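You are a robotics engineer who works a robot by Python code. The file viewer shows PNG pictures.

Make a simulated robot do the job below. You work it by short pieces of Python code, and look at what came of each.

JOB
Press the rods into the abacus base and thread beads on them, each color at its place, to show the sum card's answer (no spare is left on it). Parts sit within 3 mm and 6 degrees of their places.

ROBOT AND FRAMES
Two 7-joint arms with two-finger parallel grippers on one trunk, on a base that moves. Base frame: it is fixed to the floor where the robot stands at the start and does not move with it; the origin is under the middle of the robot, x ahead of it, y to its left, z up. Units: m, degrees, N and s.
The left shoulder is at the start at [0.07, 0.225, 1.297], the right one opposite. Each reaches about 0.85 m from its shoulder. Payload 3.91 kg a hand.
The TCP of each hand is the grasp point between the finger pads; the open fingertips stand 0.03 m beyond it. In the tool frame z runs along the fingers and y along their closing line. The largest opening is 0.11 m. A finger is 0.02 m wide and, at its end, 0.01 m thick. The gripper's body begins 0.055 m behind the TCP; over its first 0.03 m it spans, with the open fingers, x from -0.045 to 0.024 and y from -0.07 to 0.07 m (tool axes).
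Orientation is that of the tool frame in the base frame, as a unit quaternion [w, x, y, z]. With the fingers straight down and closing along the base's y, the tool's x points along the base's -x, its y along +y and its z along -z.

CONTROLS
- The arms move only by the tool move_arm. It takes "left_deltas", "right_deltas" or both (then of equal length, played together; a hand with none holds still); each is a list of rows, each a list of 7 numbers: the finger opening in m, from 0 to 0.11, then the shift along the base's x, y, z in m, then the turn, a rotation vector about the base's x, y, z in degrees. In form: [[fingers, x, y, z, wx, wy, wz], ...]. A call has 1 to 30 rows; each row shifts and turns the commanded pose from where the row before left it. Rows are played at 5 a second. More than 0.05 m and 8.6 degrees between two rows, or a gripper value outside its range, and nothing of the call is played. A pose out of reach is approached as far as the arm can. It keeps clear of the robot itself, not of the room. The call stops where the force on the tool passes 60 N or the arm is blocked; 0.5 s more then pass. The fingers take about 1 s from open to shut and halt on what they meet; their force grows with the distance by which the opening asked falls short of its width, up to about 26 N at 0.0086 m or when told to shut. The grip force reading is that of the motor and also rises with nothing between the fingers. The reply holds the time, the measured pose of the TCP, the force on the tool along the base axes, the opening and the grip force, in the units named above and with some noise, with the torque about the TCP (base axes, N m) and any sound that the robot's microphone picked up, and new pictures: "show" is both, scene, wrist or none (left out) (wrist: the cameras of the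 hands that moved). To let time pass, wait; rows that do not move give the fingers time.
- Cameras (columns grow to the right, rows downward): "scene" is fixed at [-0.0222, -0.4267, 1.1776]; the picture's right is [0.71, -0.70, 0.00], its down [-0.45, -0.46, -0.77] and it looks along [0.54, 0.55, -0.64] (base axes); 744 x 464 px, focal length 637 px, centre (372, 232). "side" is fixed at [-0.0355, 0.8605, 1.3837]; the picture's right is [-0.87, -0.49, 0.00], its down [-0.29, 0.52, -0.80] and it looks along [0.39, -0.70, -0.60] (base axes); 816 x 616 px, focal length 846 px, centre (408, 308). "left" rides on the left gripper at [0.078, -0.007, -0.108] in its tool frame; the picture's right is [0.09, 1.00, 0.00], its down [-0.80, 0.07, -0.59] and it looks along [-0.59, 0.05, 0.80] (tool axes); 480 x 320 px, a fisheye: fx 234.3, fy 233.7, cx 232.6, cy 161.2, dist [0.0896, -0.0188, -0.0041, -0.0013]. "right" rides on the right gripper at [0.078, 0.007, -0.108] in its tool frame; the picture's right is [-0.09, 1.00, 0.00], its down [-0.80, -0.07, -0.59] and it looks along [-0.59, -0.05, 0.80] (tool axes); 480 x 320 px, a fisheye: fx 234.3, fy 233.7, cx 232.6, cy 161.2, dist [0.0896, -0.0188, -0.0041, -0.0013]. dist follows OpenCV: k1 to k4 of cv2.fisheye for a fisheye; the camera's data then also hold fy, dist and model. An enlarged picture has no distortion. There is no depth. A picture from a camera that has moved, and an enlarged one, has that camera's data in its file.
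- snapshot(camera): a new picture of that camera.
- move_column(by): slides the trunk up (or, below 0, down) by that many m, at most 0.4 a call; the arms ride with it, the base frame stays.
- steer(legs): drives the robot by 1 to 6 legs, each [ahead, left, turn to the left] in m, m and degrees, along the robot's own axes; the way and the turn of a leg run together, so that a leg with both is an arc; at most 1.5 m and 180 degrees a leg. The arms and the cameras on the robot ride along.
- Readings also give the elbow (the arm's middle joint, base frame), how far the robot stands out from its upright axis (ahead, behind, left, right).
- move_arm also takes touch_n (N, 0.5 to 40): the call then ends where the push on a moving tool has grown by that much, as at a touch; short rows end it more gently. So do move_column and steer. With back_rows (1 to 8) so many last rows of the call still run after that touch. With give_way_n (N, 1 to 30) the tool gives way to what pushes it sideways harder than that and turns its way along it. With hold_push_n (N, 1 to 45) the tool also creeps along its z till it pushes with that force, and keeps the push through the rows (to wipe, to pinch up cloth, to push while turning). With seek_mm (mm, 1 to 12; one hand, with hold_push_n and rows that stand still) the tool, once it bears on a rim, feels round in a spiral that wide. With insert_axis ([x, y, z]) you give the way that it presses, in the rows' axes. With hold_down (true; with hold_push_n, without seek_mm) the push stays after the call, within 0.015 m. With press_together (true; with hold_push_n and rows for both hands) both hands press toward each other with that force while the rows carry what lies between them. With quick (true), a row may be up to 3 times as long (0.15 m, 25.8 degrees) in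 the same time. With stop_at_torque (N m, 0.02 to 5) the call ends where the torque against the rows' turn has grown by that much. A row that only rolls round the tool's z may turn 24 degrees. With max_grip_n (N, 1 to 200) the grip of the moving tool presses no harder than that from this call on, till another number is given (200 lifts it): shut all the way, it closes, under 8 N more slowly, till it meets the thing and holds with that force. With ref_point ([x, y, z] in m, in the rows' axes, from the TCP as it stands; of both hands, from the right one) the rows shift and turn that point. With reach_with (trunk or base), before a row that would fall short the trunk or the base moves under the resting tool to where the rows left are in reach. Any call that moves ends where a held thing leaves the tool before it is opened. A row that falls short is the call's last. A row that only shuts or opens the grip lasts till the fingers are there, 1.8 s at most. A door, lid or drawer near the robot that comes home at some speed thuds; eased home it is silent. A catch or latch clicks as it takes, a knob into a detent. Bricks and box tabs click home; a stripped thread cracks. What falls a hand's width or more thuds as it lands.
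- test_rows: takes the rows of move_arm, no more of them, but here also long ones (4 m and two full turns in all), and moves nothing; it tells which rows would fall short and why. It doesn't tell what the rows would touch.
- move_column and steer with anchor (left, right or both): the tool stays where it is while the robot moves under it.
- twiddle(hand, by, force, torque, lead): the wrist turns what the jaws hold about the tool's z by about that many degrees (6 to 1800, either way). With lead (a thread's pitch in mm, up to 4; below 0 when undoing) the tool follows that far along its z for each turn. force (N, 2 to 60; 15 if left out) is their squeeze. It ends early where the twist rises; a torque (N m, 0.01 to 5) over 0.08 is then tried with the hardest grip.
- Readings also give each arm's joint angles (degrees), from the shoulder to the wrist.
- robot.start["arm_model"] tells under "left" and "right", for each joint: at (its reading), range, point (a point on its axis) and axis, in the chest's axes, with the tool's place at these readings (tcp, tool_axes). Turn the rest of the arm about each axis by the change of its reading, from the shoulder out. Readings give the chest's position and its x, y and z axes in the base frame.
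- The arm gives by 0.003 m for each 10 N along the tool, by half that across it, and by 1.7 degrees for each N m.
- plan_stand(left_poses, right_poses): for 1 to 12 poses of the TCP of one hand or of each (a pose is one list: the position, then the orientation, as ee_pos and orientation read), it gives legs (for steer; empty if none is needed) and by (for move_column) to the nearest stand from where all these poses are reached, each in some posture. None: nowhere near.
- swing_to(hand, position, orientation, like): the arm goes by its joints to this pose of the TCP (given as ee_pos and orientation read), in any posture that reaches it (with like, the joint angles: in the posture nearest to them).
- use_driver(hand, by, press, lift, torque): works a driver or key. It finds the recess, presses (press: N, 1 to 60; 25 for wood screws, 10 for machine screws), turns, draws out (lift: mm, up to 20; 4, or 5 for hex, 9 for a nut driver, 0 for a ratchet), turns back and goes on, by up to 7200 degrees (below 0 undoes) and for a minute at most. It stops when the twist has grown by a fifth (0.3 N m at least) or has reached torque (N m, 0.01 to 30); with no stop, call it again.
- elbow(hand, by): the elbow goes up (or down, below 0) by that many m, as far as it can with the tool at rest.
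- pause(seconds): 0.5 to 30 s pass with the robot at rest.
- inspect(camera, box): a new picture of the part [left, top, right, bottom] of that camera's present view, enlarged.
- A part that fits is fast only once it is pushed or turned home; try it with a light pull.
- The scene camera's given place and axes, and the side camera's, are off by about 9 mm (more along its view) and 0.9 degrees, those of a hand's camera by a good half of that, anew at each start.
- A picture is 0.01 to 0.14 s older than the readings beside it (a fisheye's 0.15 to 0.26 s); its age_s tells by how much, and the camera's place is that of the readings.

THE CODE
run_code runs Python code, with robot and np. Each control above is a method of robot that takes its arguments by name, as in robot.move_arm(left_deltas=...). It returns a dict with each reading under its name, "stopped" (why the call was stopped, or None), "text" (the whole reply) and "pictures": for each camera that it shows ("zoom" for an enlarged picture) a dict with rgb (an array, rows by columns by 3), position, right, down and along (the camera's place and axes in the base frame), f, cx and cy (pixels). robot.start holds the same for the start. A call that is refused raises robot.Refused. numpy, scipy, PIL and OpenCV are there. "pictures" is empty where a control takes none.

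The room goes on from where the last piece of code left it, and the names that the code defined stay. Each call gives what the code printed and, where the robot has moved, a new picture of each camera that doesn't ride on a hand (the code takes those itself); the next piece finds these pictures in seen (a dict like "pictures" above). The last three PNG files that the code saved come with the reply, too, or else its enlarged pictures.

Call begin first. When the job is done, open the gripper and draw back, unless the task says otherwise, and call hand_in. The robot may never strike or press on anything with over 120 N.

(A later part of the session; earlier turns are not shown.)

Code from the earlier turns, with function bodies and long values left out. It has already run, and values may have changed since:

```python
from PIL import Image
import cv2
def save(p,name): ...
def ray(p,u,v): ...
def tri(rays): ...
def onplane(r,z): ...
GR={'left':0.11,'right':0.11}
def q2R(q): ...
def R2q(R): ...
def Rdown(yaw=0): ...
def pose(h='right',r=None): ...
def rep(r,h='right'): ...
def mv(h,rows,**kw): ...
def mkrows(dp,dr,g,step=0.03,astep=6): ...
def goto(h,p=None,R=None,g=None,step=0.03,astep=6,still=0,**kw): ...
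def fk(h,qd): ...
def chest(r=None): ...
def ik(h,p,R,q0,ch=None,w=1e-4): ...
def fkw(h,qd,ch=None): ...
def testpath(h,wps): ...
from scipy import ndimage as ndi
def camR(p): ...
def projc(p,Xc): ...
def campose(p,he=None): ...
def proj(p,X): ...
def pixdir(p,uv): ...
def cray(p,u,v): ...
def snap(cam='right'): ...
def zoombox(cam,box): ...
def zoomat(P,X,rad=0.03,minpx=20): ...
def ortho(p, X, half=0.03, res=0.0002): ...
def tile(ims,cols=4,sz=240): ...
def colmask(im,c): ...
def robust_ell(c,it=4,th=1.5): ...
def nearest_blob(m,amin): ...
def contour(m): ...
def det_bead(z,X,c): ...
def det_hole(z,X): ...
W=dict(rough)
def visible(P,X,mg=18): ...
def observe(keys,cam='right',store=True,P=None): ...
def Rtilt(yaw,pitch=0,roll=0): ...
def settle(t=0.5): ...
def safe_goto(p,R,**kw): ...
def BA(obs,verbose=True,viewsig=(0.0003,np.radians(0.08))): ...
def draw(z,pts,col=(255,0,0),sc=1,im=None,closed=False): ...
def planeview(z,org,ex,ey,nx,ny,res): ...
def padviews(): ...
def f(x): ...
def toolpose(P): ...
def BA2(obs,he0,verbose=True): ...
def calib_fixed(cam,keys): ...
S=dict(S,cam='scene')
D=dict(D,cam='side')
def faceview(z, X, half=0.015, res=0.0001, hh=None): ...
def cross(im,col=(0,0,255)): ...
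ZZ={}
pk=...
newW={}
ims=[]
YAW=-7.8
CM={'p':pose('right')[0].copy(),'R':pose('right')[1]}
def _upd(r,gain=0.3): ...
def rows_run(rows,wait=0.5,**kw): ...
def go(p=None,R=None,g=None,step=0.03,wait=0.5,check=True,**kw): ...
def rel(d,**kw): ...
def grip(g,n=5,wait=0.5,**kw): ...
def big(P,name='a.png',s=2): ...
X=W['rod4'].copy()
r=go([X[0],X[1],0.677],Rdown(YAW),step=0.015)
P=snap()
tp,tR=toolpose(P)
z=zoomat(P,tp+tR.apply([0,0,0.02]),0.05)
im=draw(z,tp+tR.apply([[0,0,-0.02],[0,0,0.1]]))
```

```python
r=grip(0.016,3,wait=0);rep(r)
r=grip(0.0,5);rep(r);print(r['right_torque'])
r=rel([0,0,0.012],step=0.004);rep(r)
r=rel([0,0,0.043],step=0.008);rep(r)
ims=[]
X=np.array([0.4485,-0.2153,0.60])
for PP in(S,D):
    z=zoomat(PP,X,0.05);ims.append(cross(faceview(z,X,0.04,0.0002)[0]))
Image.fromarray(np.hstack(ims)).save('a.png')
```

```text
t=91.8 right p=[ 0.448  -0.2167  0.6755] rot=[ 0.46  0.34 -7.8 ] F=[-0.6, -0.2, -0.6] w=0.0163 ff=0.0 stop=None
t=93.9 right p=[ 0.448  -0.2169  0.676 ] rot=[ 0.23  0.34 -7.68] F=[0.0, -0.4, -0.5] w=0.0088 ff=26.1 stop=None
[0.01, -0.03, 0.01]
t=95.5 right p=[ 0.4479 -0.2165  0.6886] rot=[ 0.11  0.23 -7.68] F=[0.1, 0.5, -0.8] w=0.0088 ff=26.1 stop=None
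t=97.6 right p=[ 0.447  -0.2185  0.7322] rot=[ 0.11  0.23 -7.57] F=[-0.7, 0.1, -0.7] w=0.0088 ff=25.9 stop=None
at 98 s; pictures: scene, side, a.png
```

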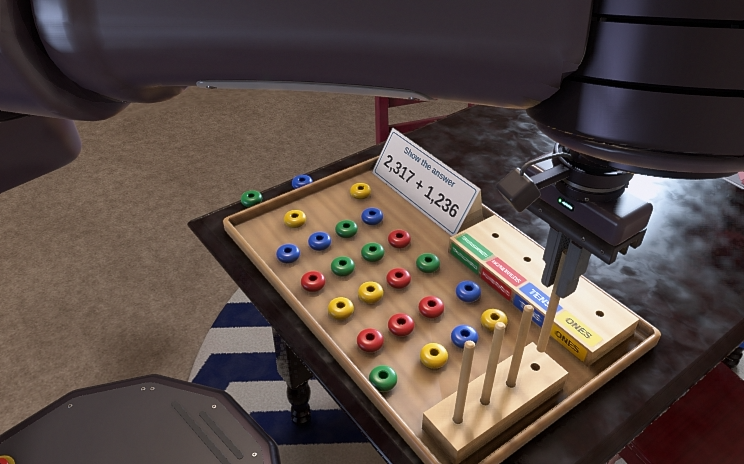

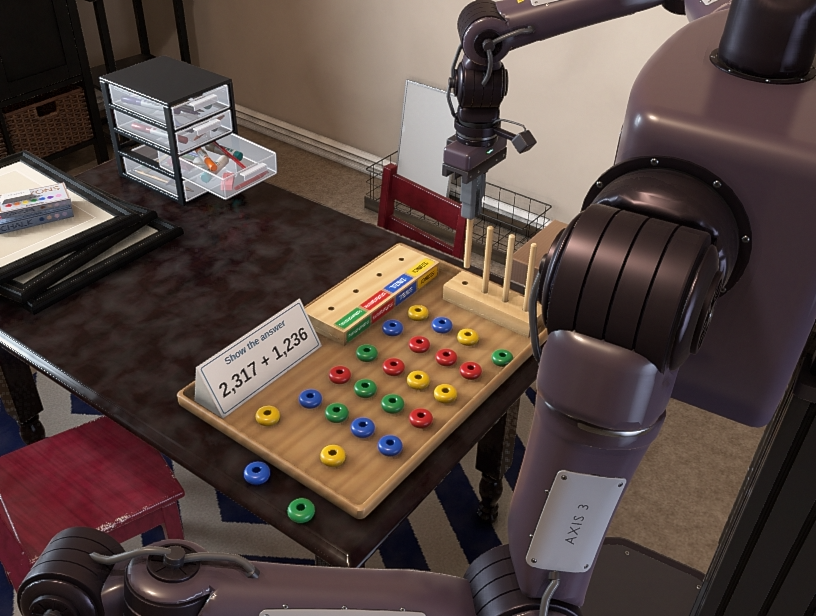

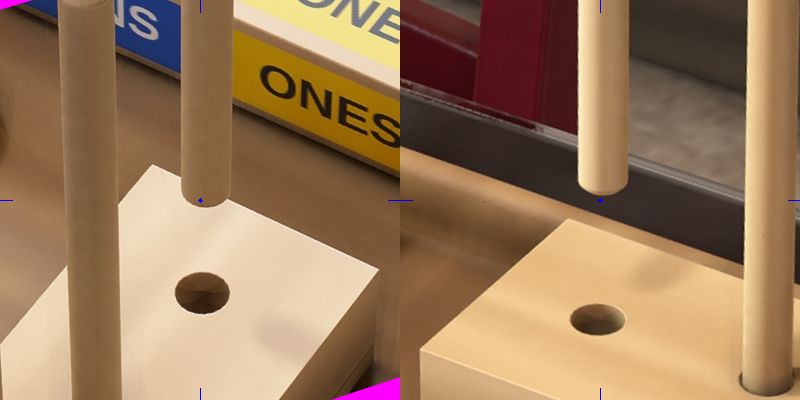

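```python
def hole_fixed(PP,k):
    X=W[k];z=zoomat(PP,X,0.03,minpx=24);res=0.0001;im,back=ortho(z,X,0.015,res);g=cv2.GaussianBlur(im.astype(np.float32).mean(2),(0,0),1.5)
    m=nearest_blob(ndi.binary_opening(g<np.median(g)*0.78,iterations=2),3000);el,e=robust_ell(contour(m));cv2.ellipse(im,el,(0,255,255),1)
    return back(*el[0]),np.array(el[1])*res,e*res,im
HF={};ims=[]
for PP in(S,D):
    for k in['hTh','hH','hT','hO']:
        X,d,e,im=hole_fixed(PP,k);HF[PP['cam'],k]=X;print(PP['cam'],k,((X-W[k])*1000).round(2),(d*1000).round(1),round(e*1000,2));ims.append(im)
Image.fromarray(tile(ims)).save('a.png')
H=W['hTh']
r=go([0.52,-0.18,0.74],Rdown(YAW),wait=0);r=go([H[0],H[1],0.735],Rdown(YAW));rep(r)
r=go([H[0],H[1],0.709],Rdown(YAW),step=0.01);rep(r);print(r['right_joint angles'])
def look_hole(k,name='b.png'):
    ims=[];P=snap();zs={}
    for PP in(S,D,P):
        X=HF.get((PP['cam'],k),W[k])+[0,0,0.008]
        z=zoomat(PP,X,0.03,minpx=24);zs[PP['cam']]=z;ims.append(cross(faceview(z,X,0.016,0.0001,hh=0.022)[0]))
    Image.fromarray(np.hstack(ims)).save(name);return zs
zs=look_hole('hTh')
```

```text
scene hTh [0.27 0.19 0.  ] [10.9 11.3] 0.04
scene hH [0.18 0.16 0.  ] [11.  11.3] 0.05
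scene hT [-3.56 12.29  0.  ] [ 5.4 22.6] 1.02
scene hO [-0.01  0.23  0.  ] [10.9 11.3] 0.04
side hTh [ 0.22 -0.38  0.  ] [10.4 11. ] 0.07
side hH [ 0.11 -0.24  0.  ] [10.4 11. ] 0.06
side hT [ 0.   -0.04  0.  ] [10.2 10.9] 0.07
side hO [-0.07  0.01  0.  ] [10.  10.9] 0.08
t=101.2 right p=[ 0.6022 -0.0408  0.7347] rot=[ 0.11 -0.34 -8.15] F=[0.6, 0.1, 0.2] w=0.0088 ff=26.4 stop=None
t=102.7 right p=[ 0.6039 -0.0396  0.7108] rot=[ 0.    0.   -7.68] F=[0.4, 0.2, 0.2] w=0.0088 ff=26.5 stop=None
[90.4, 19.6, -115.9, 55.5, -69.5, 15.6, 136.2]
at 103 s; pictures: scene, side, a.png, b.png
```

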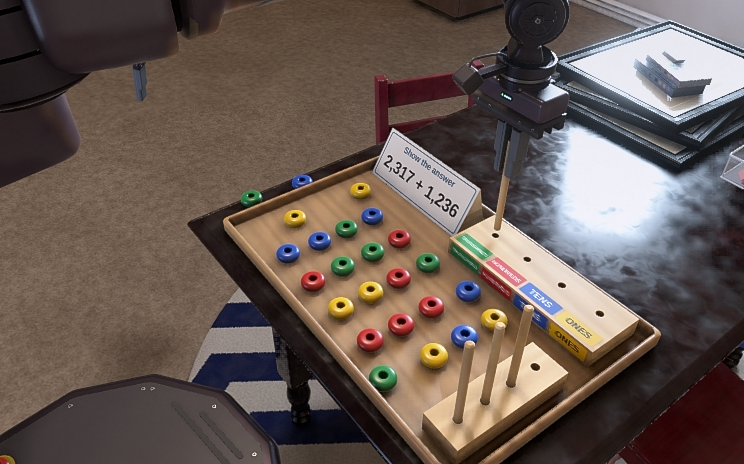

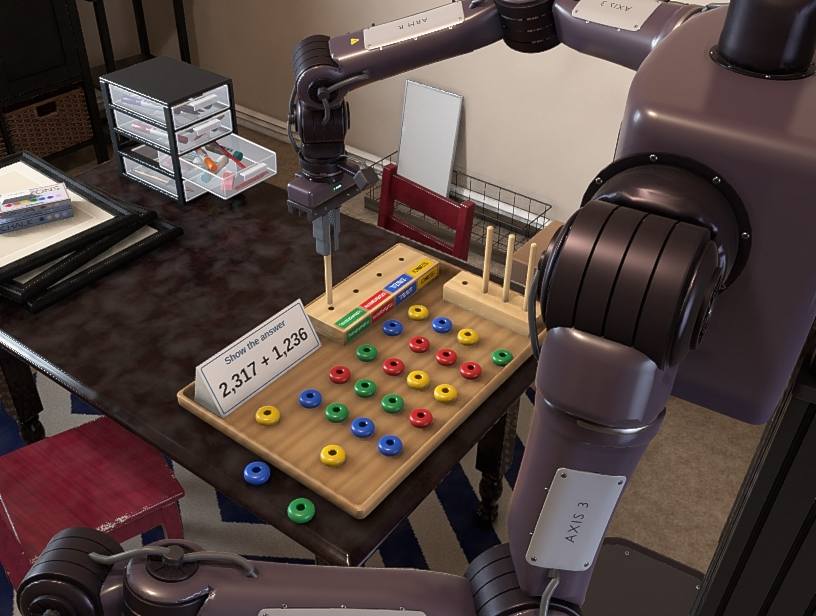

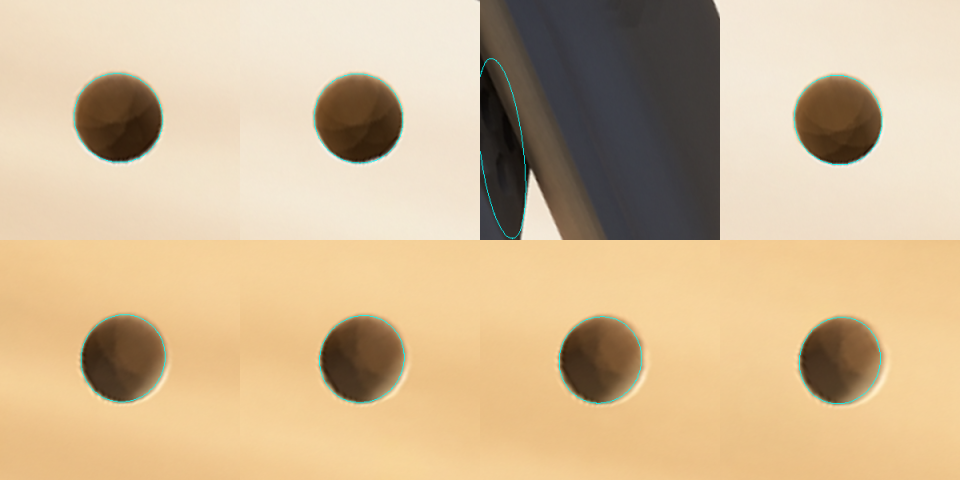

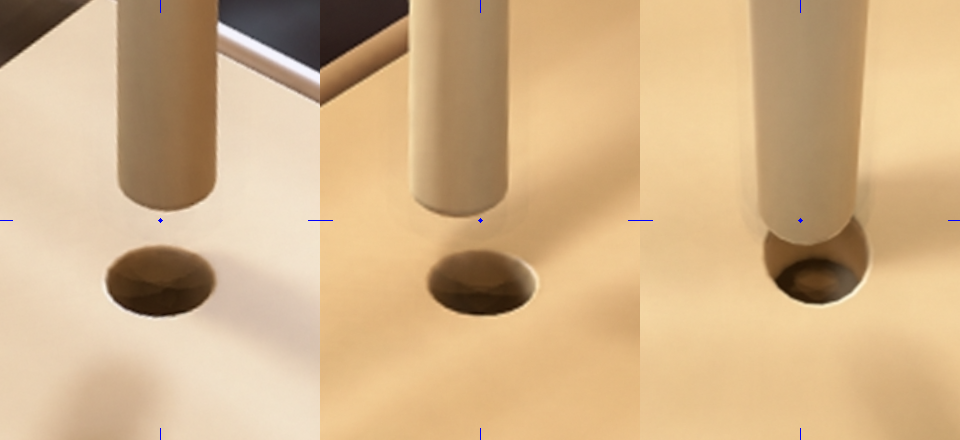

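```python
def vplane(z,X,zlo,zhi,half=0.014,res=0.0001):
    o,_=campose(z);a=(X-o)*[1,1,0];a/=np.linalg.norm(a);ex=np.cross(a,[0,0,1.])
    n=int(round(2*half/res));m=int(round((zhi-zlo)/res));org=np.array([X[0],X[1],(zlo+zhi)/2])
    return planeview(z,org,ex,np.array([0,0,-1.]),n,m,res),ex
def edge_pair(im,wd=99,tol=4):
    pr=ndi.gaussian_filter1d(im.astype(float),1.5,axis=1,order=1)
    g=np.minimum(np.linalg.norm(pr,axis=2),12).mean(0)+0.3*np.linalg.norm(pr,axis=2).mean(0);n=len(g);best=(-1,0,0)
    for w in range(wd-tol,wd+tol+1):
        sc=np.sqrt(g[:n-w]*g[w:])*(1-0.01*abs(w-wd));i=int(np.argmax(sc))
        if sc[i]>best[0]: best=(sc[i],i,i+w)
    def sub(i):
        if 0<i<n-1:
            d=g[i-1]-2*g[i]+g[i+1]
            if d<0: return i+np.clip(0.5*(g[i-1]-g[i+1])/d,-1,1)
        return i
    return sub(best[1]),sub(best[2]),best[0]
def rod_at(k,zlo,zhi,vis=None,Xref=None):
    # offset (x,y) of a rod's axis from the hole k between two heights
    A=[];b=[];info=[]
    for PP in(S,D):
        X=(HF.get((PP['cam'],k),W[k]) if Xref is None else np.array(Xref)).copy();Xz=X.copy();Xz[2]=(zlo+zhi)/2
        z=zoomat(PP,Xz,0.025,minpx=22);im,ex=vplane(z,X,zlo,zhi);c1,c2,sc=edge_pair(im)
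        off=((c1+c2)/2-(im.shape[1]-1)/2)*1e-4+(0 if PP is S or Xref is not None else -0.00025)
        A.append(ex[:2]);b.append(off);info.append((round(off*1000,2),round(float(c2-c1),1),round(float(sc),1)))
        if vis is not None:
            im=im.copy()
            for c in(c1,c2): cv2.line(im,(int(round(c)),0),(int(round(c)),25),(255,0,0),1)
            vis.append(im)
    return np.linalg.solve(np.array(A),np.array(b)),info
HF['scene','hT']=W['hT']+[0.0001,0.0002,0]
vis=[]
lo,i1=rod_at('hTh',0.586,0.598,vis);hi,i2=rod_at('hTh',0.655,0.667,vis)
print(lo*1000,i1,hi*1000,i2,'lean deg',np.degrees((hi-lo)/0.069))
Image.fromarray(np.hstack(vis)).save('a.png')
```

```text
[2.46237514 0.60341257] [(np.float64(0.77), 98.5, 22.1), (np.float64(-2.36), 99.3, 14.3)] [2.27097157 0.35913296] [(np.float64(0.88), 100.2, 20.0), (np.float64(-2.06), 99.5, 28.3)] lean deg [-0.15893647 -0.20284334]
at 103 s; pictures: a.png
```

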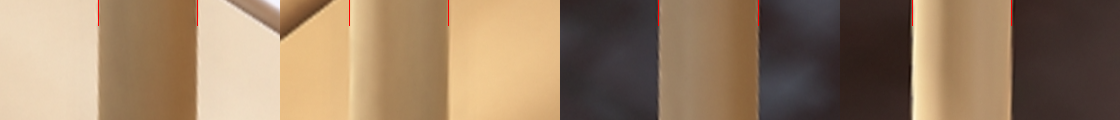

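```python
def align_rod(k,tol=0.00025,n=4):
    for i in range(n):
        off,info=rod_at(k,0.586,0.598);print('  off',(off*1000).round(2),[(float(a),float(b),float(c)) for a,b,c in info])
        assert np.linalg.norm(off)<0.007
        if np.linalg.norm(off)<tol: return True
        r=rows_run([[0,-off[0],-off[1],0,0,0,0]]);rep(r)
    return False
r=rows_run([[0,-lo[0],-lo[1],-0.005,0,0,0]]);rep(r)
print(align_rod('hTh'));zs=look_hole('hTh')
```

```text
t=103.7 right p=[ 0.6015 -0.0385  0.7062] rot=[ 0.    0.   -7.68] F=[0.0, -0.9, 0.1] w=0.0088 ff=26.2 stop=None
  off [-0.42  0.63] [(-0.76, 98.9, 22.0), (-0.03, 99.4, 15.0)]
t=104.7 right p=[ 0.6022 -0.0403  0.7048] rot=[ 0.    0.   -7.68] F=[0.4, 1.2, -0.4] w=0.0088 ff=26.1 stop=None
  off [0.27 0.1 ] [(0.06, 98.9, 21.9), (-0.27, 99.3, 14.8)]
t=105.5 right p=[ 0.6023 -0.0404  0.7048] rot=[ 0.    0.   -7.68] F=[0.4, -0.2, 0.4] w=0.0088 ff=25.9 stop=None
  off [0.31 0.04] [(0.13, 98.8, 22.1), (-0.28, 99.3, 14.7)]
t=106.5 right p=[ 0.5996 -0.0407  0.7061] rot=[ 0.    0.   -7.68] F=[0.3, 0.1, 0.3] w=0.0088 ff=25.6 stop=None
  off [-0.41 -0.57] [(0.27, 99.0, 22.1), (0.67, 99.5, 14.7)]
t=107.5 right p=[ 0.6021 -0.0402  0.7045] rot=[ 0.    0.   -7.68] F=[0.6, -0.1, -0.1] w=0.0088 ff=26.1 stop=None
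False
at 108 s; pictures: scene, side, b.png
```

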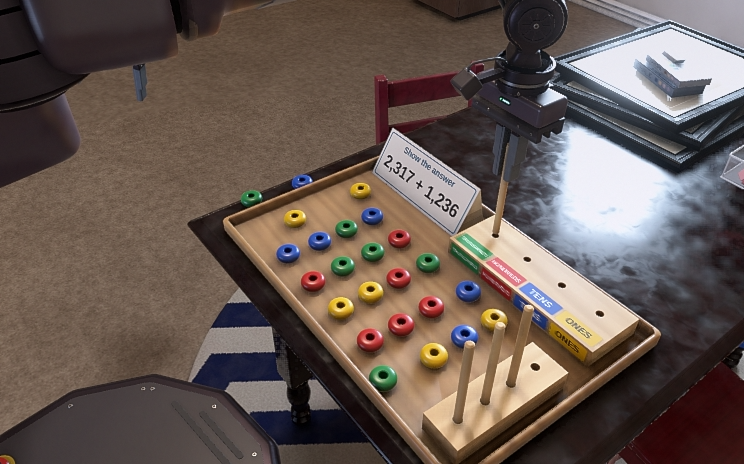

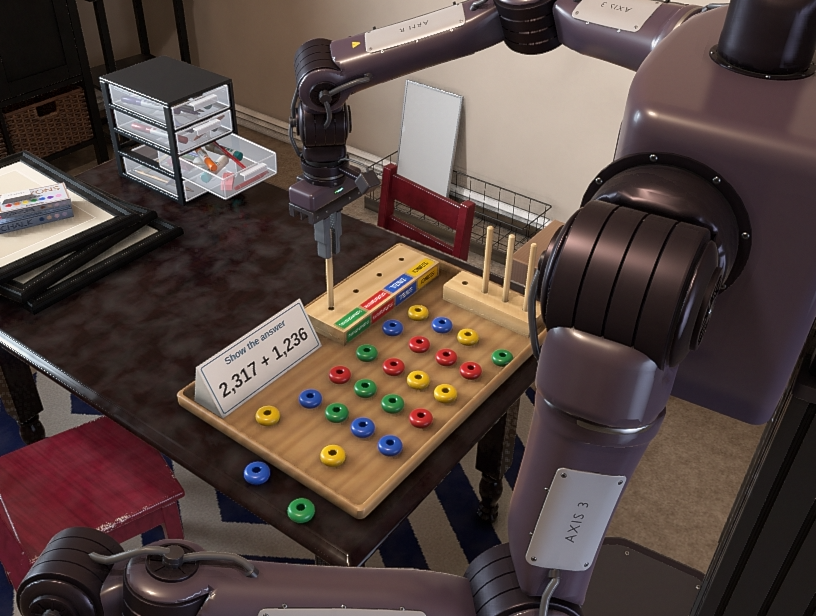

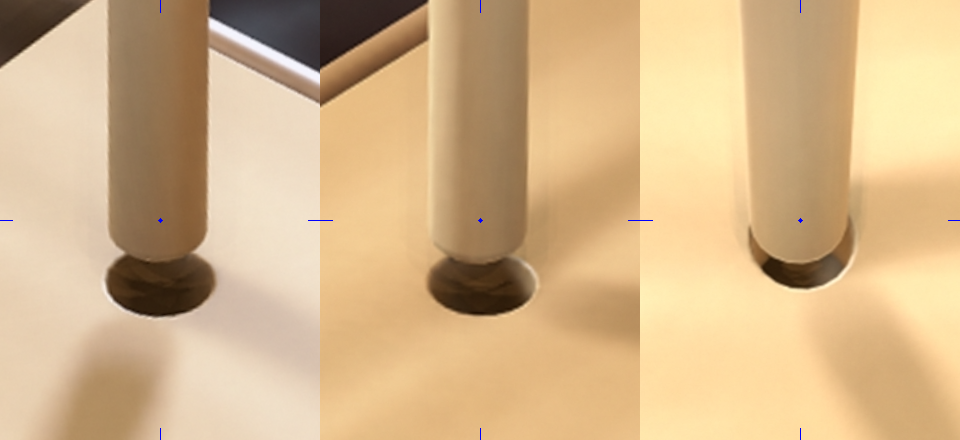

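```python
def snd(r): return [l for l in r.get('movetext',r['text']).split('\n') if any(w in l.lower() for w in('sound','click','thud','heard','crack','slid','left the'))]
for i in range(7):
    r=rows_run([[0,0,0,-0.002,0,0,0]]*2,touch_n=12);rep(r);print('   ',r['right_torque'],snd(r))
    if r['stopped'] or r['right_contact_force'][2]>10: break
print(r['movetext'])
zs=look_hole('hTh')
```

```text
t=108.8 right p=[ 0.6021 -0.0401  0.7016] rot=[ 0.    0.   -7.68] F=[-0.2, -0.3, -0.2] w=0.0088 ff=26.0 stop=None
    [0.03, 0.0, -0.01] []
t=110.1 right p=[ 0.6011 -0.039   0.6974] rot=[-0.11  0.11 -7.68] F=[0.0, -0.4, -0.3] w=0.0088 ff=26.4 stop=None
    [-0.07, -0.01, 0.01] []
t=111.4 right p=[ 0.6001 -0.0388  0.6932] rot=[-0.11  0.11 -7.68] F=[0.7, -1.3, -1.2] w=0.0088 ff=25.8 stop=None
    [-0.09, 0.02, 0.0] []
t=112.6 right p=[ 0.6015 -0.0388  0.6885] rot=[-0.11  0.11 -7.68] F=[0.0, -0.3, -0.7] w=0.0088 ff=25.7 stop=None
    [-0.07, 0.02, 0.0] []
t=113.8 right p=[ 0.6022 -0.0399  0.6842] rot=[-0.11  0.11 -7.68] F=[0.3, -1.1, 0.1] w=0.0088 ff=25.9 stop=None
    [-0.06, 0.01, 0.01] []
t=115.1 right p=[ 0.6006 -0.0407  0.6823] rot=[ 0.    0.   -7.68] F=[3.8, -0.5, 1.7] w=0.0088 ff=26.5 stop=None
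    [-0.03, -0.08, 0.01] ['heard: snap']
t=117.0 right p=[ 0.6012 -0.0404  0.6822] rot=[-0.11  0.11 -7.68] F=[-0.3, -2.3, 0.5] w=0.0088 ff=25.7 stop=stopped in row 2 (right hand): the force on the tool changed by as much as was asked; the commanded pose now lies on the row's line, as far along as the tool got
    [-0.04, 0.04, -0.04] []
clock: 116.5
left_ee_pos: [0.3838, 0.679, 0.6314]
left_orientation: [0.035, -0.294, 0.948, 0.115]
left_contact_force: [0.0, -0.1, -0.1]
left_torque: [-0.02, 0.0, 0.0]
left_grip_width: 0.1097
left_finger_force: 0.0
left_joint angles: [-2.2, 12.9, 32.7, 94.9, -8.1, -93.6, 9.8]
left_elbow: [0.0925, 0.4511, 0.7653]
right_ee_pos: [0.601, -0.0405, 0.6822]
right_orientation: [0.0, 0.067, 0.998, 0.0]
right_contact_force: [1.4, -2.1, 4.3]
right_torque: [-0.03, -0.03, 0.01]
right_grip_width: 0.0088
right_finger_force: 25.8
right_joint angles: [87.7, 18.6, -117.3, 53.9, -66.6, 15.4, 136.5]
right_elbow: [0.3788, -0.1532, 1.0362]
right joints allow a turn about the tool's z of: [40.0, -330.0]
trunk travel left (down, up): [-0.555, 0.385]
robot x, y, heading: [0.0207, 0.1484, 0.3]
stands out: [0.634, 0.271, 0.593, 0.379]
chest position: [-0.006, 0.1525, 1.0611]
chest axes: [[0.9997, 0.0044, 0.0236], [-0.0043, 1.0, -0.0038], [-0.0237, 0.0036, 0.9997]]
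stopped in row 2 (right hand): the force on the tool changed by as much as was asked; the commanded pose now lies on the row's line, as far along as the tool got
at 117 s; pictures: scene, side, b.png
```

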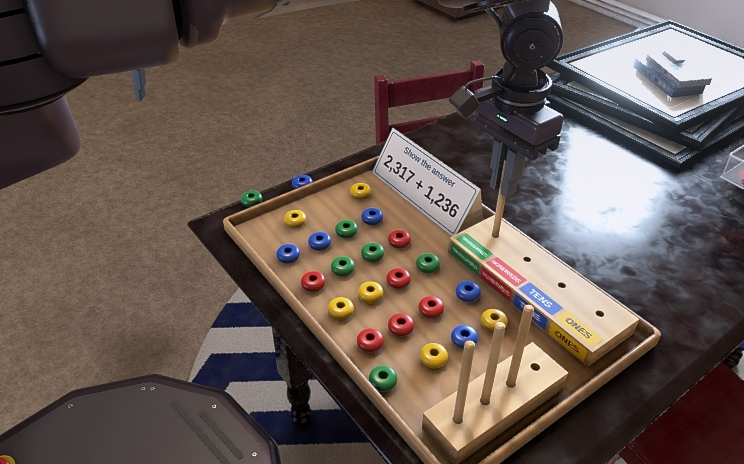

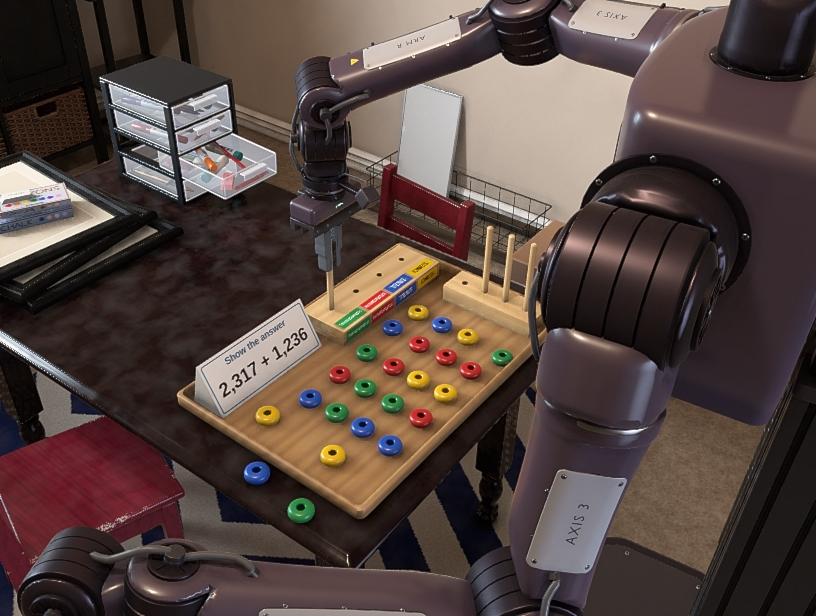

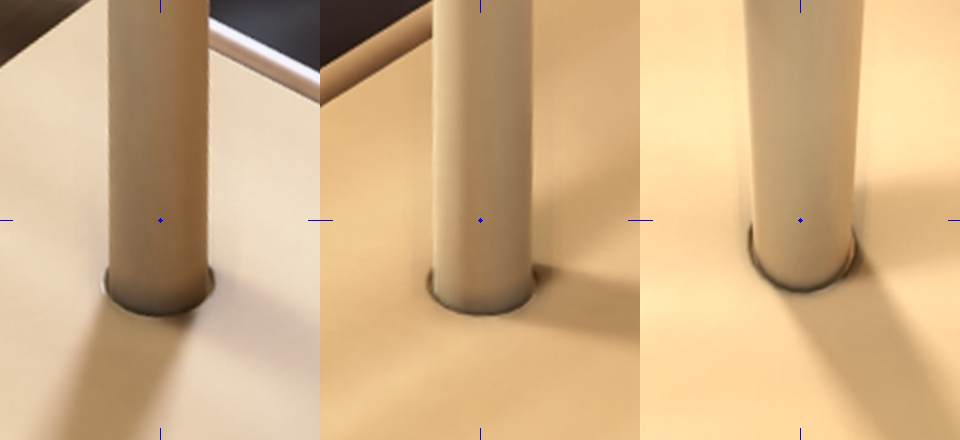

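```python
r=rows_run([[0,0,0,-0.001,0,0,0]]*10,touch_n=24,wait=0);rep(r);print(snd(r))
r=settle(0.6);rep(r)
for i in range(6):
    if r['right_contact_force'][2]<2: break
    r=rows_run([[0,0,0,min(0.003,r['right_contact_force'][2]*0.0002),0,0,0]]);rep(r)
r=rows_run([[0,0,0,0.0005,0,0,0]]*6,touch_n=2.5,wait=0);rep(r);print(snd(r))
r=settle(1.0);rep(r)
zs=look_hole('hTh')
```

```text
t=119.4 right p=[ 0.6029 -0.0401  0.6809] rot=[-0.11  0.11 -7.57] F=[-4.4, -2.3, 19.6] w=0.0089 ff=25.7 stop=None
[]
t=120.0 right p=[ 0.603  -0.0401  0.6808] rot=[-0.11  0.   -7.57] F=[-5.4, -1.5, 19.0] w=0.0088 ff=26.2 stop=None
t=120.8 right p=[ 0.6029 -0.04    0.6808] rot=[-0.11  0.   -7.57] F=[-3.7, -1.8, 14.4] w=0.0088 ff=26.2 stop=None
t=121.8 right p=[ 0.6024 -0.0398  0.6808] rot=[-0.11 -0.34 -7.68] F=[-1.8, -3.8, 8.1] w=0.0088 ff=26.0 stop=None
t=122.8 right p=[ 0.6025 -0.0396  0.6807] rot=[ 0.   -0.23 -7.57] F=[-0.2, -3.1, 4.9] w=0.0088 ff=25.9 stop=None
t=123.7 right p=[ 0.6024 -0.0396  0.6808] rot=[-0.11 -0.34 -7.57] F=[-0.8, -3.1, 3.3] w=0.0088 ff=25.9 stop=None
t=124.6 right p=[ 0.6024 -0.0396  0.6808] rot=[-0.11 -0.34 -7.57] F=[0.0, -2.8, 0.3] w=0.0088 ff=26.3 stop=None
t=126.0 right p=[ 0.601  -0.0384  0.6811] rot=[ 0.    0.   -7.45] F=[-1.1, 0.3, 0.9] w=0.0088 ff=26.2 stop=stopped in row 5 (right hand): the force on the tool changed by as much as was asked; the commanded pose now lies on the row's line, as far along as the tool got
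[]
t=127.0 right p=[ 0.601  -0.0385  0.6812] rot=[ 0.11  0.   -7.45] F=[-1.2, 0.6, 0.1] w=0.0088 ff=25.9 stop=None
at 127 s; pictures: scene, side, b.png
```

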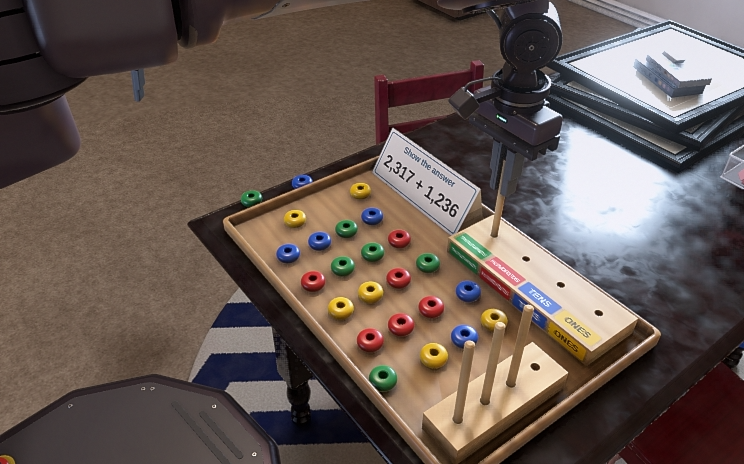

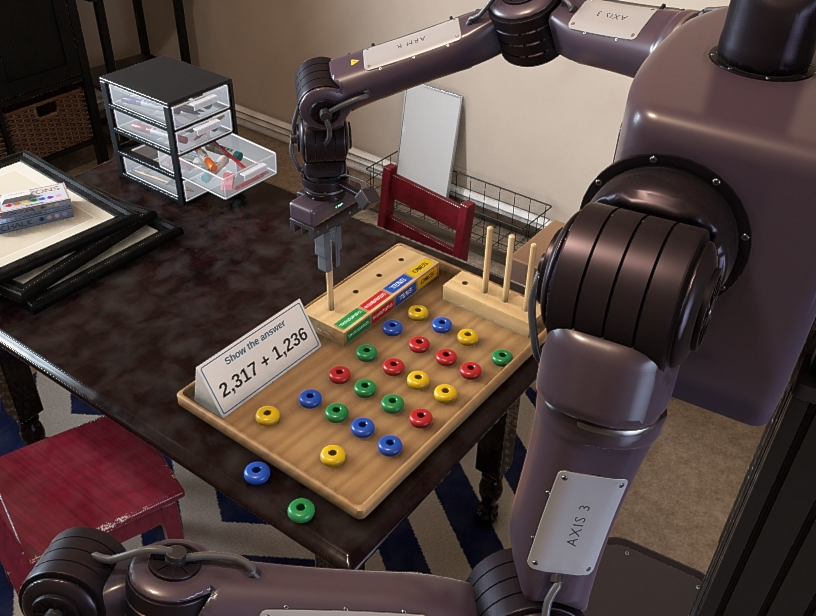

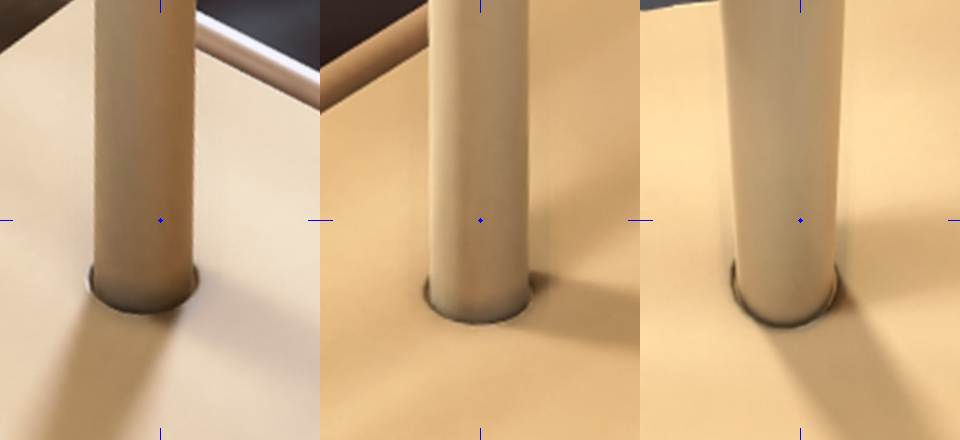

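```python
r=grip(0.035,5);rep(r)
r=rel([0,0,0.075],step=0.015);rep(r)
r=go([0.52,-0.12,0.76],Rdown(YAW));rep(r)
def rehole(keys):
    ims=[]
    for k in keys:
        rays=[];res={}
        for PP in(S,D):
            X,d,e,im=hole_fixed(PP,k);ims.append(im)
            ok=e<0.0002 and 0.0095<d.min() and d.max()<0.012
            print(PP['cam'],k,((X-W[k])*1000).round(2),(d*1000).round(1),round(e*1000,2),ok)
            if ok: res[PP['cam']]=X
        if res:
            new=np.mean(list(res.values()),0)
            for c in('scene','side'): HF[c,k]=res.get(c,new)
            W[k]=new
    return ims
ims=rehole(['hH','hT','hO'])
X=np.array([0.6018,-0.038,0.700]);zz={}
for PP in(S,D):
    z=zoomat(PP,X,0.02,minpx=16);zz[PP['cam']]=z;ims.append(cross(faceview(z,X,0.012)[0]))
Image.fromarray(tile(ims)).save('a.png')
for zl in(0.58,0.68): print(rod_at(None,zl,zl+0.012,Xref=X))
```

```text
t=130.1 right p=[ 0.6005 -0.0393  0.6831] rot=[-0.34  0.11 -7.34] F=[-0.1, 0.9, -0.3] w=0.0349 ff=0.1 stop=None
t=132.0 right p=[ 0.5986 -0.0415  0.7568] rot=[-0.34  0.11 -7.34] F=[0.5, 0.0, 0.4] w=0.0349 ff=0.1 stop=None
t=134.3 right p=[ 0.5246 -0.1184  0.7584] rot=[ 0.    0.34 -7.91] F=[-0.5, -0.1, 0.1] w=0.0349 ff=0.1 stop=None
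scene hH [-0.42  1.71  0.  ] [11.  11.4] 0.04 True
side hH [-0.49  1.29  0.  ] [10.5 11.1] 0.06 True
scene hT [-0.41  1.64  0.  ] [10.9 11.3] 0.04 True
side hT [-0.49  1.47  0.  ] [10.2 10.9] 0.06 True
scene hO [-0.34  1.72  0.  ] [10.9 11.3] 0.04 True
side hO [-0.43  1.47  0.  ] [10.1 10.9] 0.13 True
(array([-0.00013519, -0.00017639]), [(np.float64(0.08), 98.7, 21.8), (np.float64(0.21), 94.2, 12.9)])
(array([ 5.85701471e-05, -3.40906558e-04]), [(np.float64(0.32), 100.1, 13.3), (np.float64(0.15), 99.7, 28.5)])
at 134 s; pictures: scene, side, a.png
```

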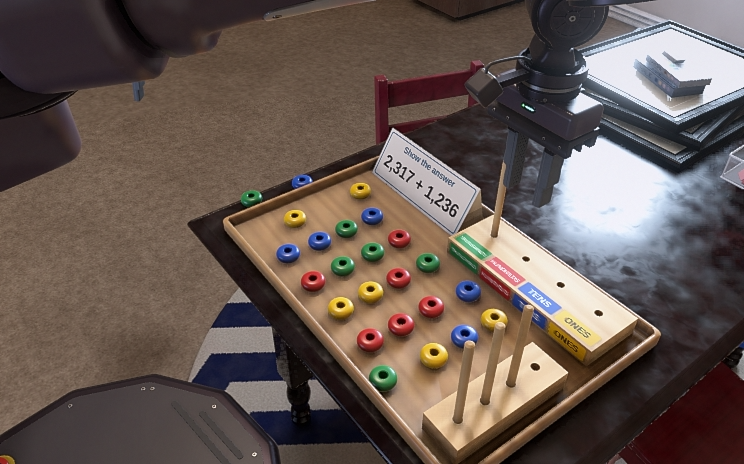

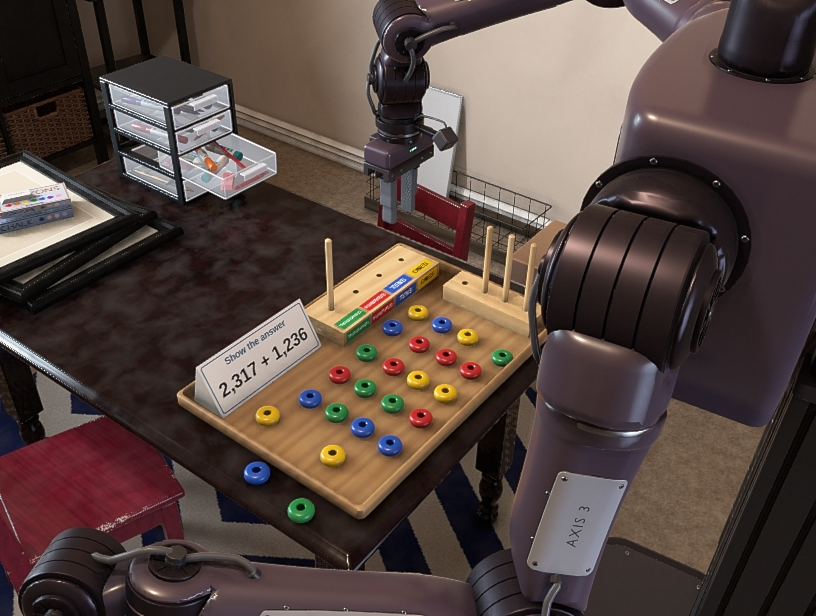

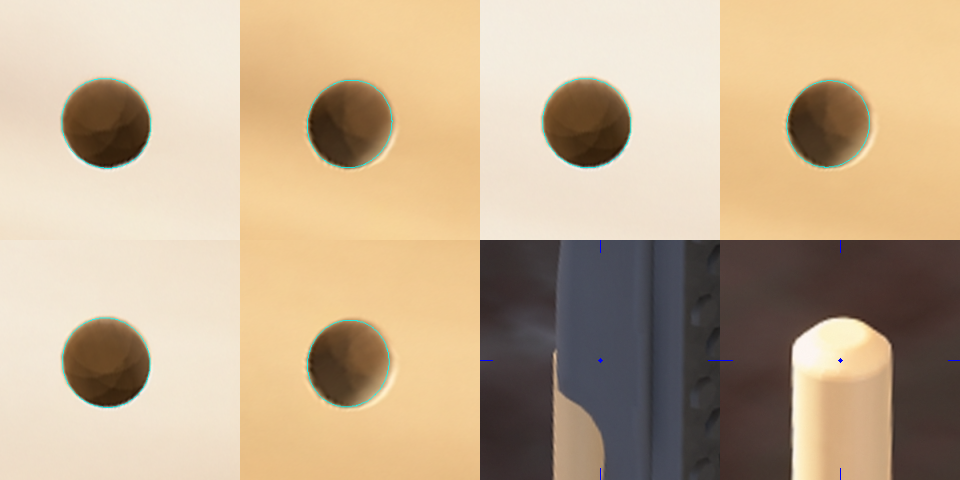

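```python
def go2(p,R=None,tol=0.0012,**kw):
    r=go(p,R,**kw)
    for i in range(2):
        e=np.array(p)-pose('right')[0]
        if np.linalg.norm(e)<tol or r['stopped']: break
        CM['p']=pose('right')[0].copy() if np.linalg.norm(e)>0.002 else CM['p']
        r=go(p,R)
    return r
def pick_rod(k):
    X=W[k]
    r=go([X[0],X[1],0.75],Rdown(YAW),g=0.035);rep(r)
    r=go2([X[0],X[1],0.735],Rdown(YAW));rep(r)
    r=go2([X[0],X[1],0.677],Rdown(YAW),step=0.015,touch_n=6);rep(r);assert not r['stopped']
    r=grip(0.016,3,wait=0);r=grip(0.0,5);rep(r);assert 0.007<r['right_grip_width']<0.011
    r=rel([0,0,0.012],step=0.004,wait=0);r=rel([0,0,0.046],step=0.008);rep(r)
def over_hole(k):
    H=W[k]
    r=go([0.52,max(H[1]-0.04,-0.222),0.74],Rdown(YAW),wait=0);r=go([H[0],H[1],0.735],Rdown(YAW));rep(r)
    r=go([H[0],H[1],0.710],Rdown(YAW),step=0.01);rep(r)
    lo,i1=rod_at(k,0.586,0.598);hi,i2=rod_at(k,0.655,0.667);print('lo',lo*1000,i1,'lean',np.degrees((hi-lo)/0.069),i2)
    assert np.linalg.norm(lo)<0.007
    r=rows_run([[0,-lo[0],-lo[1],-0.005,0,0,0]]);rep(r)
    print(align_rod(k,tol=0.00045))
pick_rod('rod3');over_hole('hH');zs=look_hole('hH')
```

```text
t=136.3 right p=[ 0.4091 -0.2095  0.7506] rot=[-0.23 -0.11 -7.91] F=[0.0, 0.6, 0.3] w=0.0349 ff=0.0 stop=None
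t=139.4 right p=[ 0.4092 -0.2098  0.7359] rot=[-0.46 -0.11 -8.26] F=[-0.2, 0.3, 0.8] w=0.0349 ff=0.0 stop=None
t=144.7 right p=[ 0.4101 -0.2099  0.6759] rot=[ 0.   -0.11 -7.68] F=[-0.6, 0.3, -0.3] w=0.0349 ff=0.2 stop=None
t=148.0 right p=[ 0.4095 -0.211   0.6757] rot=[ 0.23  0.   -8.15] F=[0.0, 0.0, -0.4] w=0.009 ff=26.2 stop=None
t=151.2 right p=[ 0.4097 -0.2107  0.7338] rot=[ 0.23  0.   -8.15] F=[0.1, -0.3, -0.2] w=0.009 ff=26.2 stop=None
t=154.3 right p=[ 0.5956 -0.0984  0.7352] rot=[-0.23 -0.46 -7.91] F=[-0.4, -0.1, 0.8] w=0.009 ff=26.5 stop=None
t=155.8 right p=[ 0.5936 -0.0983  0.71  ] rot=[ 0.    0.46 -8.02] F=[0.0, 0.0, 0.6] w=0.009 ff=25.9 stop=None
lo [-0.68056315  1.42789941] [(np.float64(-1.58), 98.9, 23.2), (np.float64(-0.21), 100.1, 12.2)] lean [ 0.43604132 -0.30289099] [(np.float64(-1.01), 99.6, 16.4), (np.float64(-0.45), 100.4, 25.8)]
t=157.1 right p=[ 0.595  -0.1011  0.7053] rot=[ 0.    0.46 -8.02] F=[0.3, 0.2, -0.6] w=0.009 ff=26.4 stop=None
  off [-0.15 -1.39] [(1.16, 99.1, 23.0), (0.88, 100.1, 12.3)]
t=158.0 right p=[ 0.5946 -0.1002  0.705 ] rot=[ 0.    0.46 -8.02] F=[0.1, -1.4, -0.4] w=0.009 ff=26.2 stop=None
  off [-0.63  0.01] [(-0.3, 99.1, 23.2), (0.52, 100.0, 11.9)]
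t=159.5 right p=[ 0.5946 -0.0997  0.7046] rot=[ 0.    0.46 -8.02] F=[0.4, 0.2, -0.2] w=0.009 ff=26.3 stop=None
  off [0.5  0.65] [(-0.35, 98.9, 23.0), (-0.77, 100.4, 12.1)]
t=160.5 right p=[ 0.5934 -0.0996  0.705 ] rot=[ 0.11  0.46 -8.02] F=[0.1, 0.5, 0.9] w=0.009 ff=25.6 stop=None
  off [-0.73 -0.07] [(-0.28, 99.1, 23.1), (0.64, 100.0, 11.7)]
t=161.4 right p=[ 0.5941 -0.0993  0.7042] rot=[ 0.    0.46 -8.02] F=[0.5, -0.7, -0.6] w=0.009 ff=26.2 stop=None
False
at 161 s; pictures: scene, side, b.png
```

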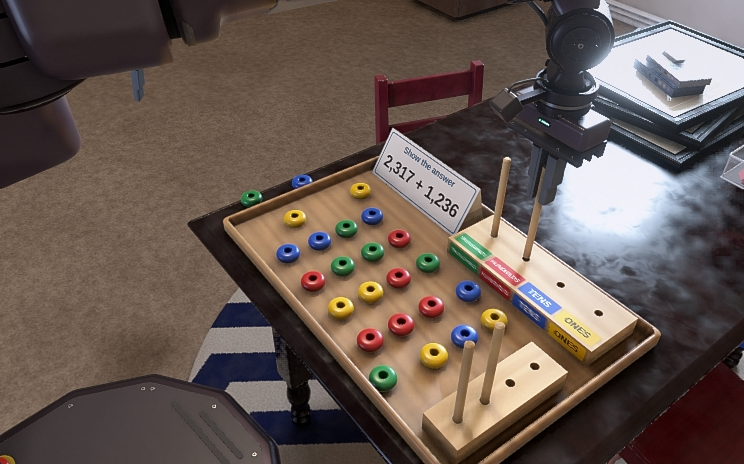

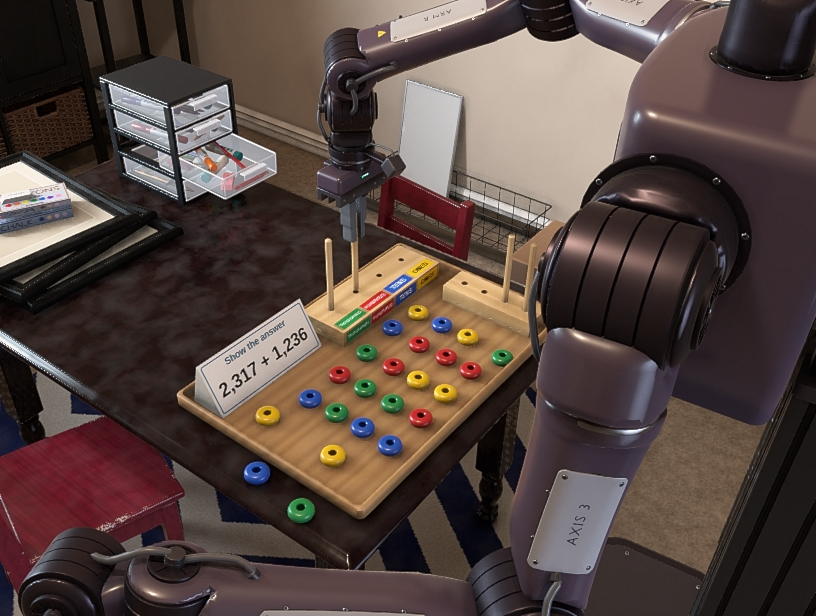

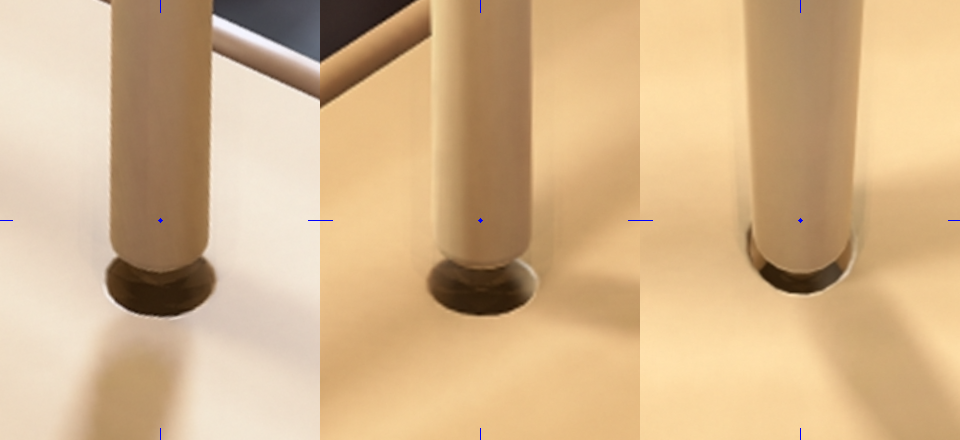

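```python
def insert_rod():
    heard=[]
    r=rows_run([[0,0,0,-0.002,0,0,0]]*8,touch_n=8);rep(r);heard+=snd(r)
    assert not r['stopped'] or r['right_ee_pos'][2]<0.69
    r=rows_run([[0,0,0,-0.001,0,0,0]]*16,touch_n=20,wait=0);rep(r);heard+=snd(r)
    r=settle(0.6);rep(r);heard+=snd(r);print(heard)
    for i in range(4):
        if r['right_contact_force'][2]<6: break
        r=rows_run([[0,0,0,min(0.004,r['right_contact_force'][2]*0.00025),0,0,0]]);rep(r)
    return heard
h=insert_rod();zs=look_hole('hH')
```

```text
t=163.8 right p=[ 0.5951 -0.0997  0.6895] rot=[ 0.11  0.46 -8.02] F=[0.3, 0.4, 0.0] w=0.009 ff=26.0 stop=None
t=167.9 right p=[ 0.5952 -0.1001  0.6834] rot=[ 0.    0.46 -8.15] F=[-2.0, 0.0, 4.0] w=0.009 ff=26.3 stop=stopped in row 16 (right hand): the force on the tool changed by as much as was asked; the commanded pose now lies on the row's line, as far along as the tool got
t=168.5 right p=[ 0.5947 -0.1001  0.6833] rot=[ 0.    0.23 -8.15] F=[-1.2, 0.0, 3.0] w=0.009 ff=25.9 stop=None
['heard: snap']
at 168 s; pictures: scene, side, b.png
```

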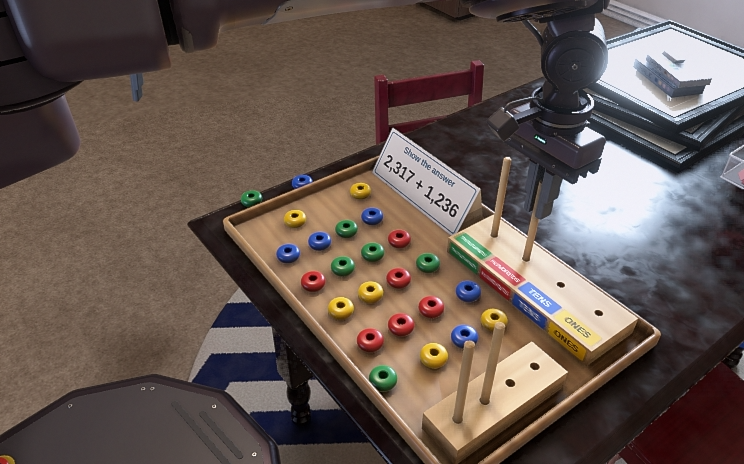

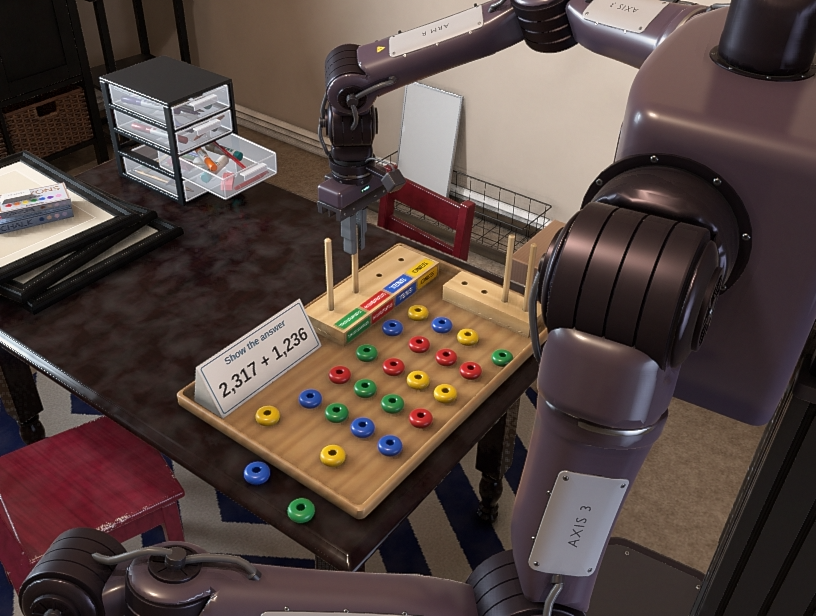

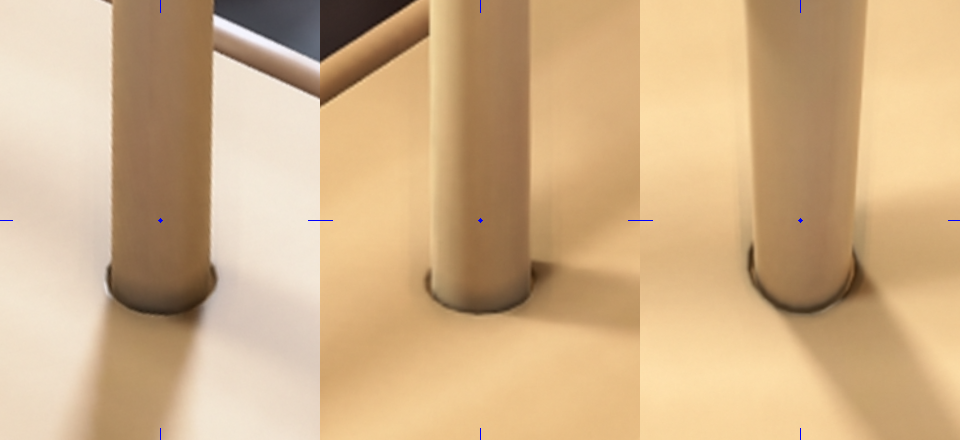

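```python
def release_rod():
    r=grip(0.035,5);rep(r)
    r=rel([0,0,0.075],step=0.015);rep(r)
release_rod()
r=go([0.50,-0.08,0.77],Rdown(YAW));rep(r)
rehole(['hT','hO'])
pick_rod('rod2');over_hole('hT');zs=look_hole('hT')
```

```text
t=170.6 right p=[ 0.5948 -0.0997  0.6829] rot=[ 0.46  0.34 -8.02] F=[-0.4, 0.7, 0.2] w=0.0351 ff=0.2 stop=None
t=172.4 right p=[ 0.5943 -0.1005  0.7566] rot=[ 0.46  0.23 -8.15] F=[0.5, 0.3, 1.2] w=0.0351 ff=0.2 stop=None
t=174.6 right p=[ 0.4986 -0.0813  0.7684] rot=[-0.34 -0.11 -7.57] F=[0.2, -0.4, 0.2] w=0.0351 ff=0.1 stop=None
scene hT [0.2  0.12 0.  ] [11.  11.4] 0.04 True
side hT [ 0.13 -0.07  0.  ] [10.2 11.1] 0.07 True
scene hO [0.14 0.16 0.  ] [10.9 11.3] 0.04 True
side hO [ 0.07 -0.09  0.  ] [10.1 10.9] 0.1 True
t=177.0 right p=[ 0.3728 -0.2047  0.7502] rot=[ 0.23  0.34 -7.8 ] F=[0.6, -0.5, 0.8] w=0.0351 ff=0.0 stop=None
t=178.9 right p=[ 0.3693 -0.205   0.7343] rot=[-0.11 -0.11 -7.68] F=[-1.0, 0.2, 0.3] w=0.0351 ff=0.1 stop=None
t=184.7 right p=[ 0.3695 -0.2033  0.678 ] rot=[-0.11  0.   -7.8 ] F=[0.3, -0.6, 0.9] w=0.0351 ff=0.1 stop=None
t=188.0 right p=[ 0.3701 -0.2026  0.6778] rot=[-0.23  0.23 -7.68] F=[0.6, 1.0, -0.6] w=0.0089 ff=25.9 stop=None
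t=191.3 right p=[ 0.3707 -0.2036  0.7351] rot=[-0.34  0.23 -7.8 ] F=[0.9, 1.1, -0.5] w=0.0089 ff=25.6 stop=None
t=194.5 right p=[ 0.5841 -0.1606  0.7342] rot=[ 0.46 -0.23 -7.57] F=[-0.7, 0.8, -0.6] w=0.0089 ff=26.2 stop=None
t=196.1 right p=[ 0.586  -0.1614  0.7103] rot=[ 0.    0.34 -8.02] F=[0.8, -0.2, 0.0] w=0.0089 ff=25.8 stop=None
lo [ 0.68991445 -0.42396207] [(np.float64(0.66), 98.7, 24.1), (np.float64(-0.37), 99.3, 13.3)] lean [ 0.01767708 -0.16285574] [(np.float64(0.85), 99.1, 23.0), (np.float64(-0.29), 99.6, 25.1)]
t=197.2 right p=[ 0.5857 -0.1615  0.7051] rot=[ 0.    0.34 -8.02] F=[0.3, -0.9, -0.2] w=0.0089 ff=26.3 stop=None
  off [ 0.44 -0.34] [(0.49, 98.8, 24.3), (-0.2, 100.0, 13.2)]
t=198.0 right p=[ 0.5844 -0.1614  0.7053] rot=[ 0.    0.34 -7.91] F=[-0.3, 0.1, 0.2] w=0.0089 ff=25.9 stop=None
  off [-0.04  0.07] [(-0.08, 98.8, 24.3), (-0.01, 100.6, 14.2)]
True
at 198 s; pictures: scene, side, b.png
```

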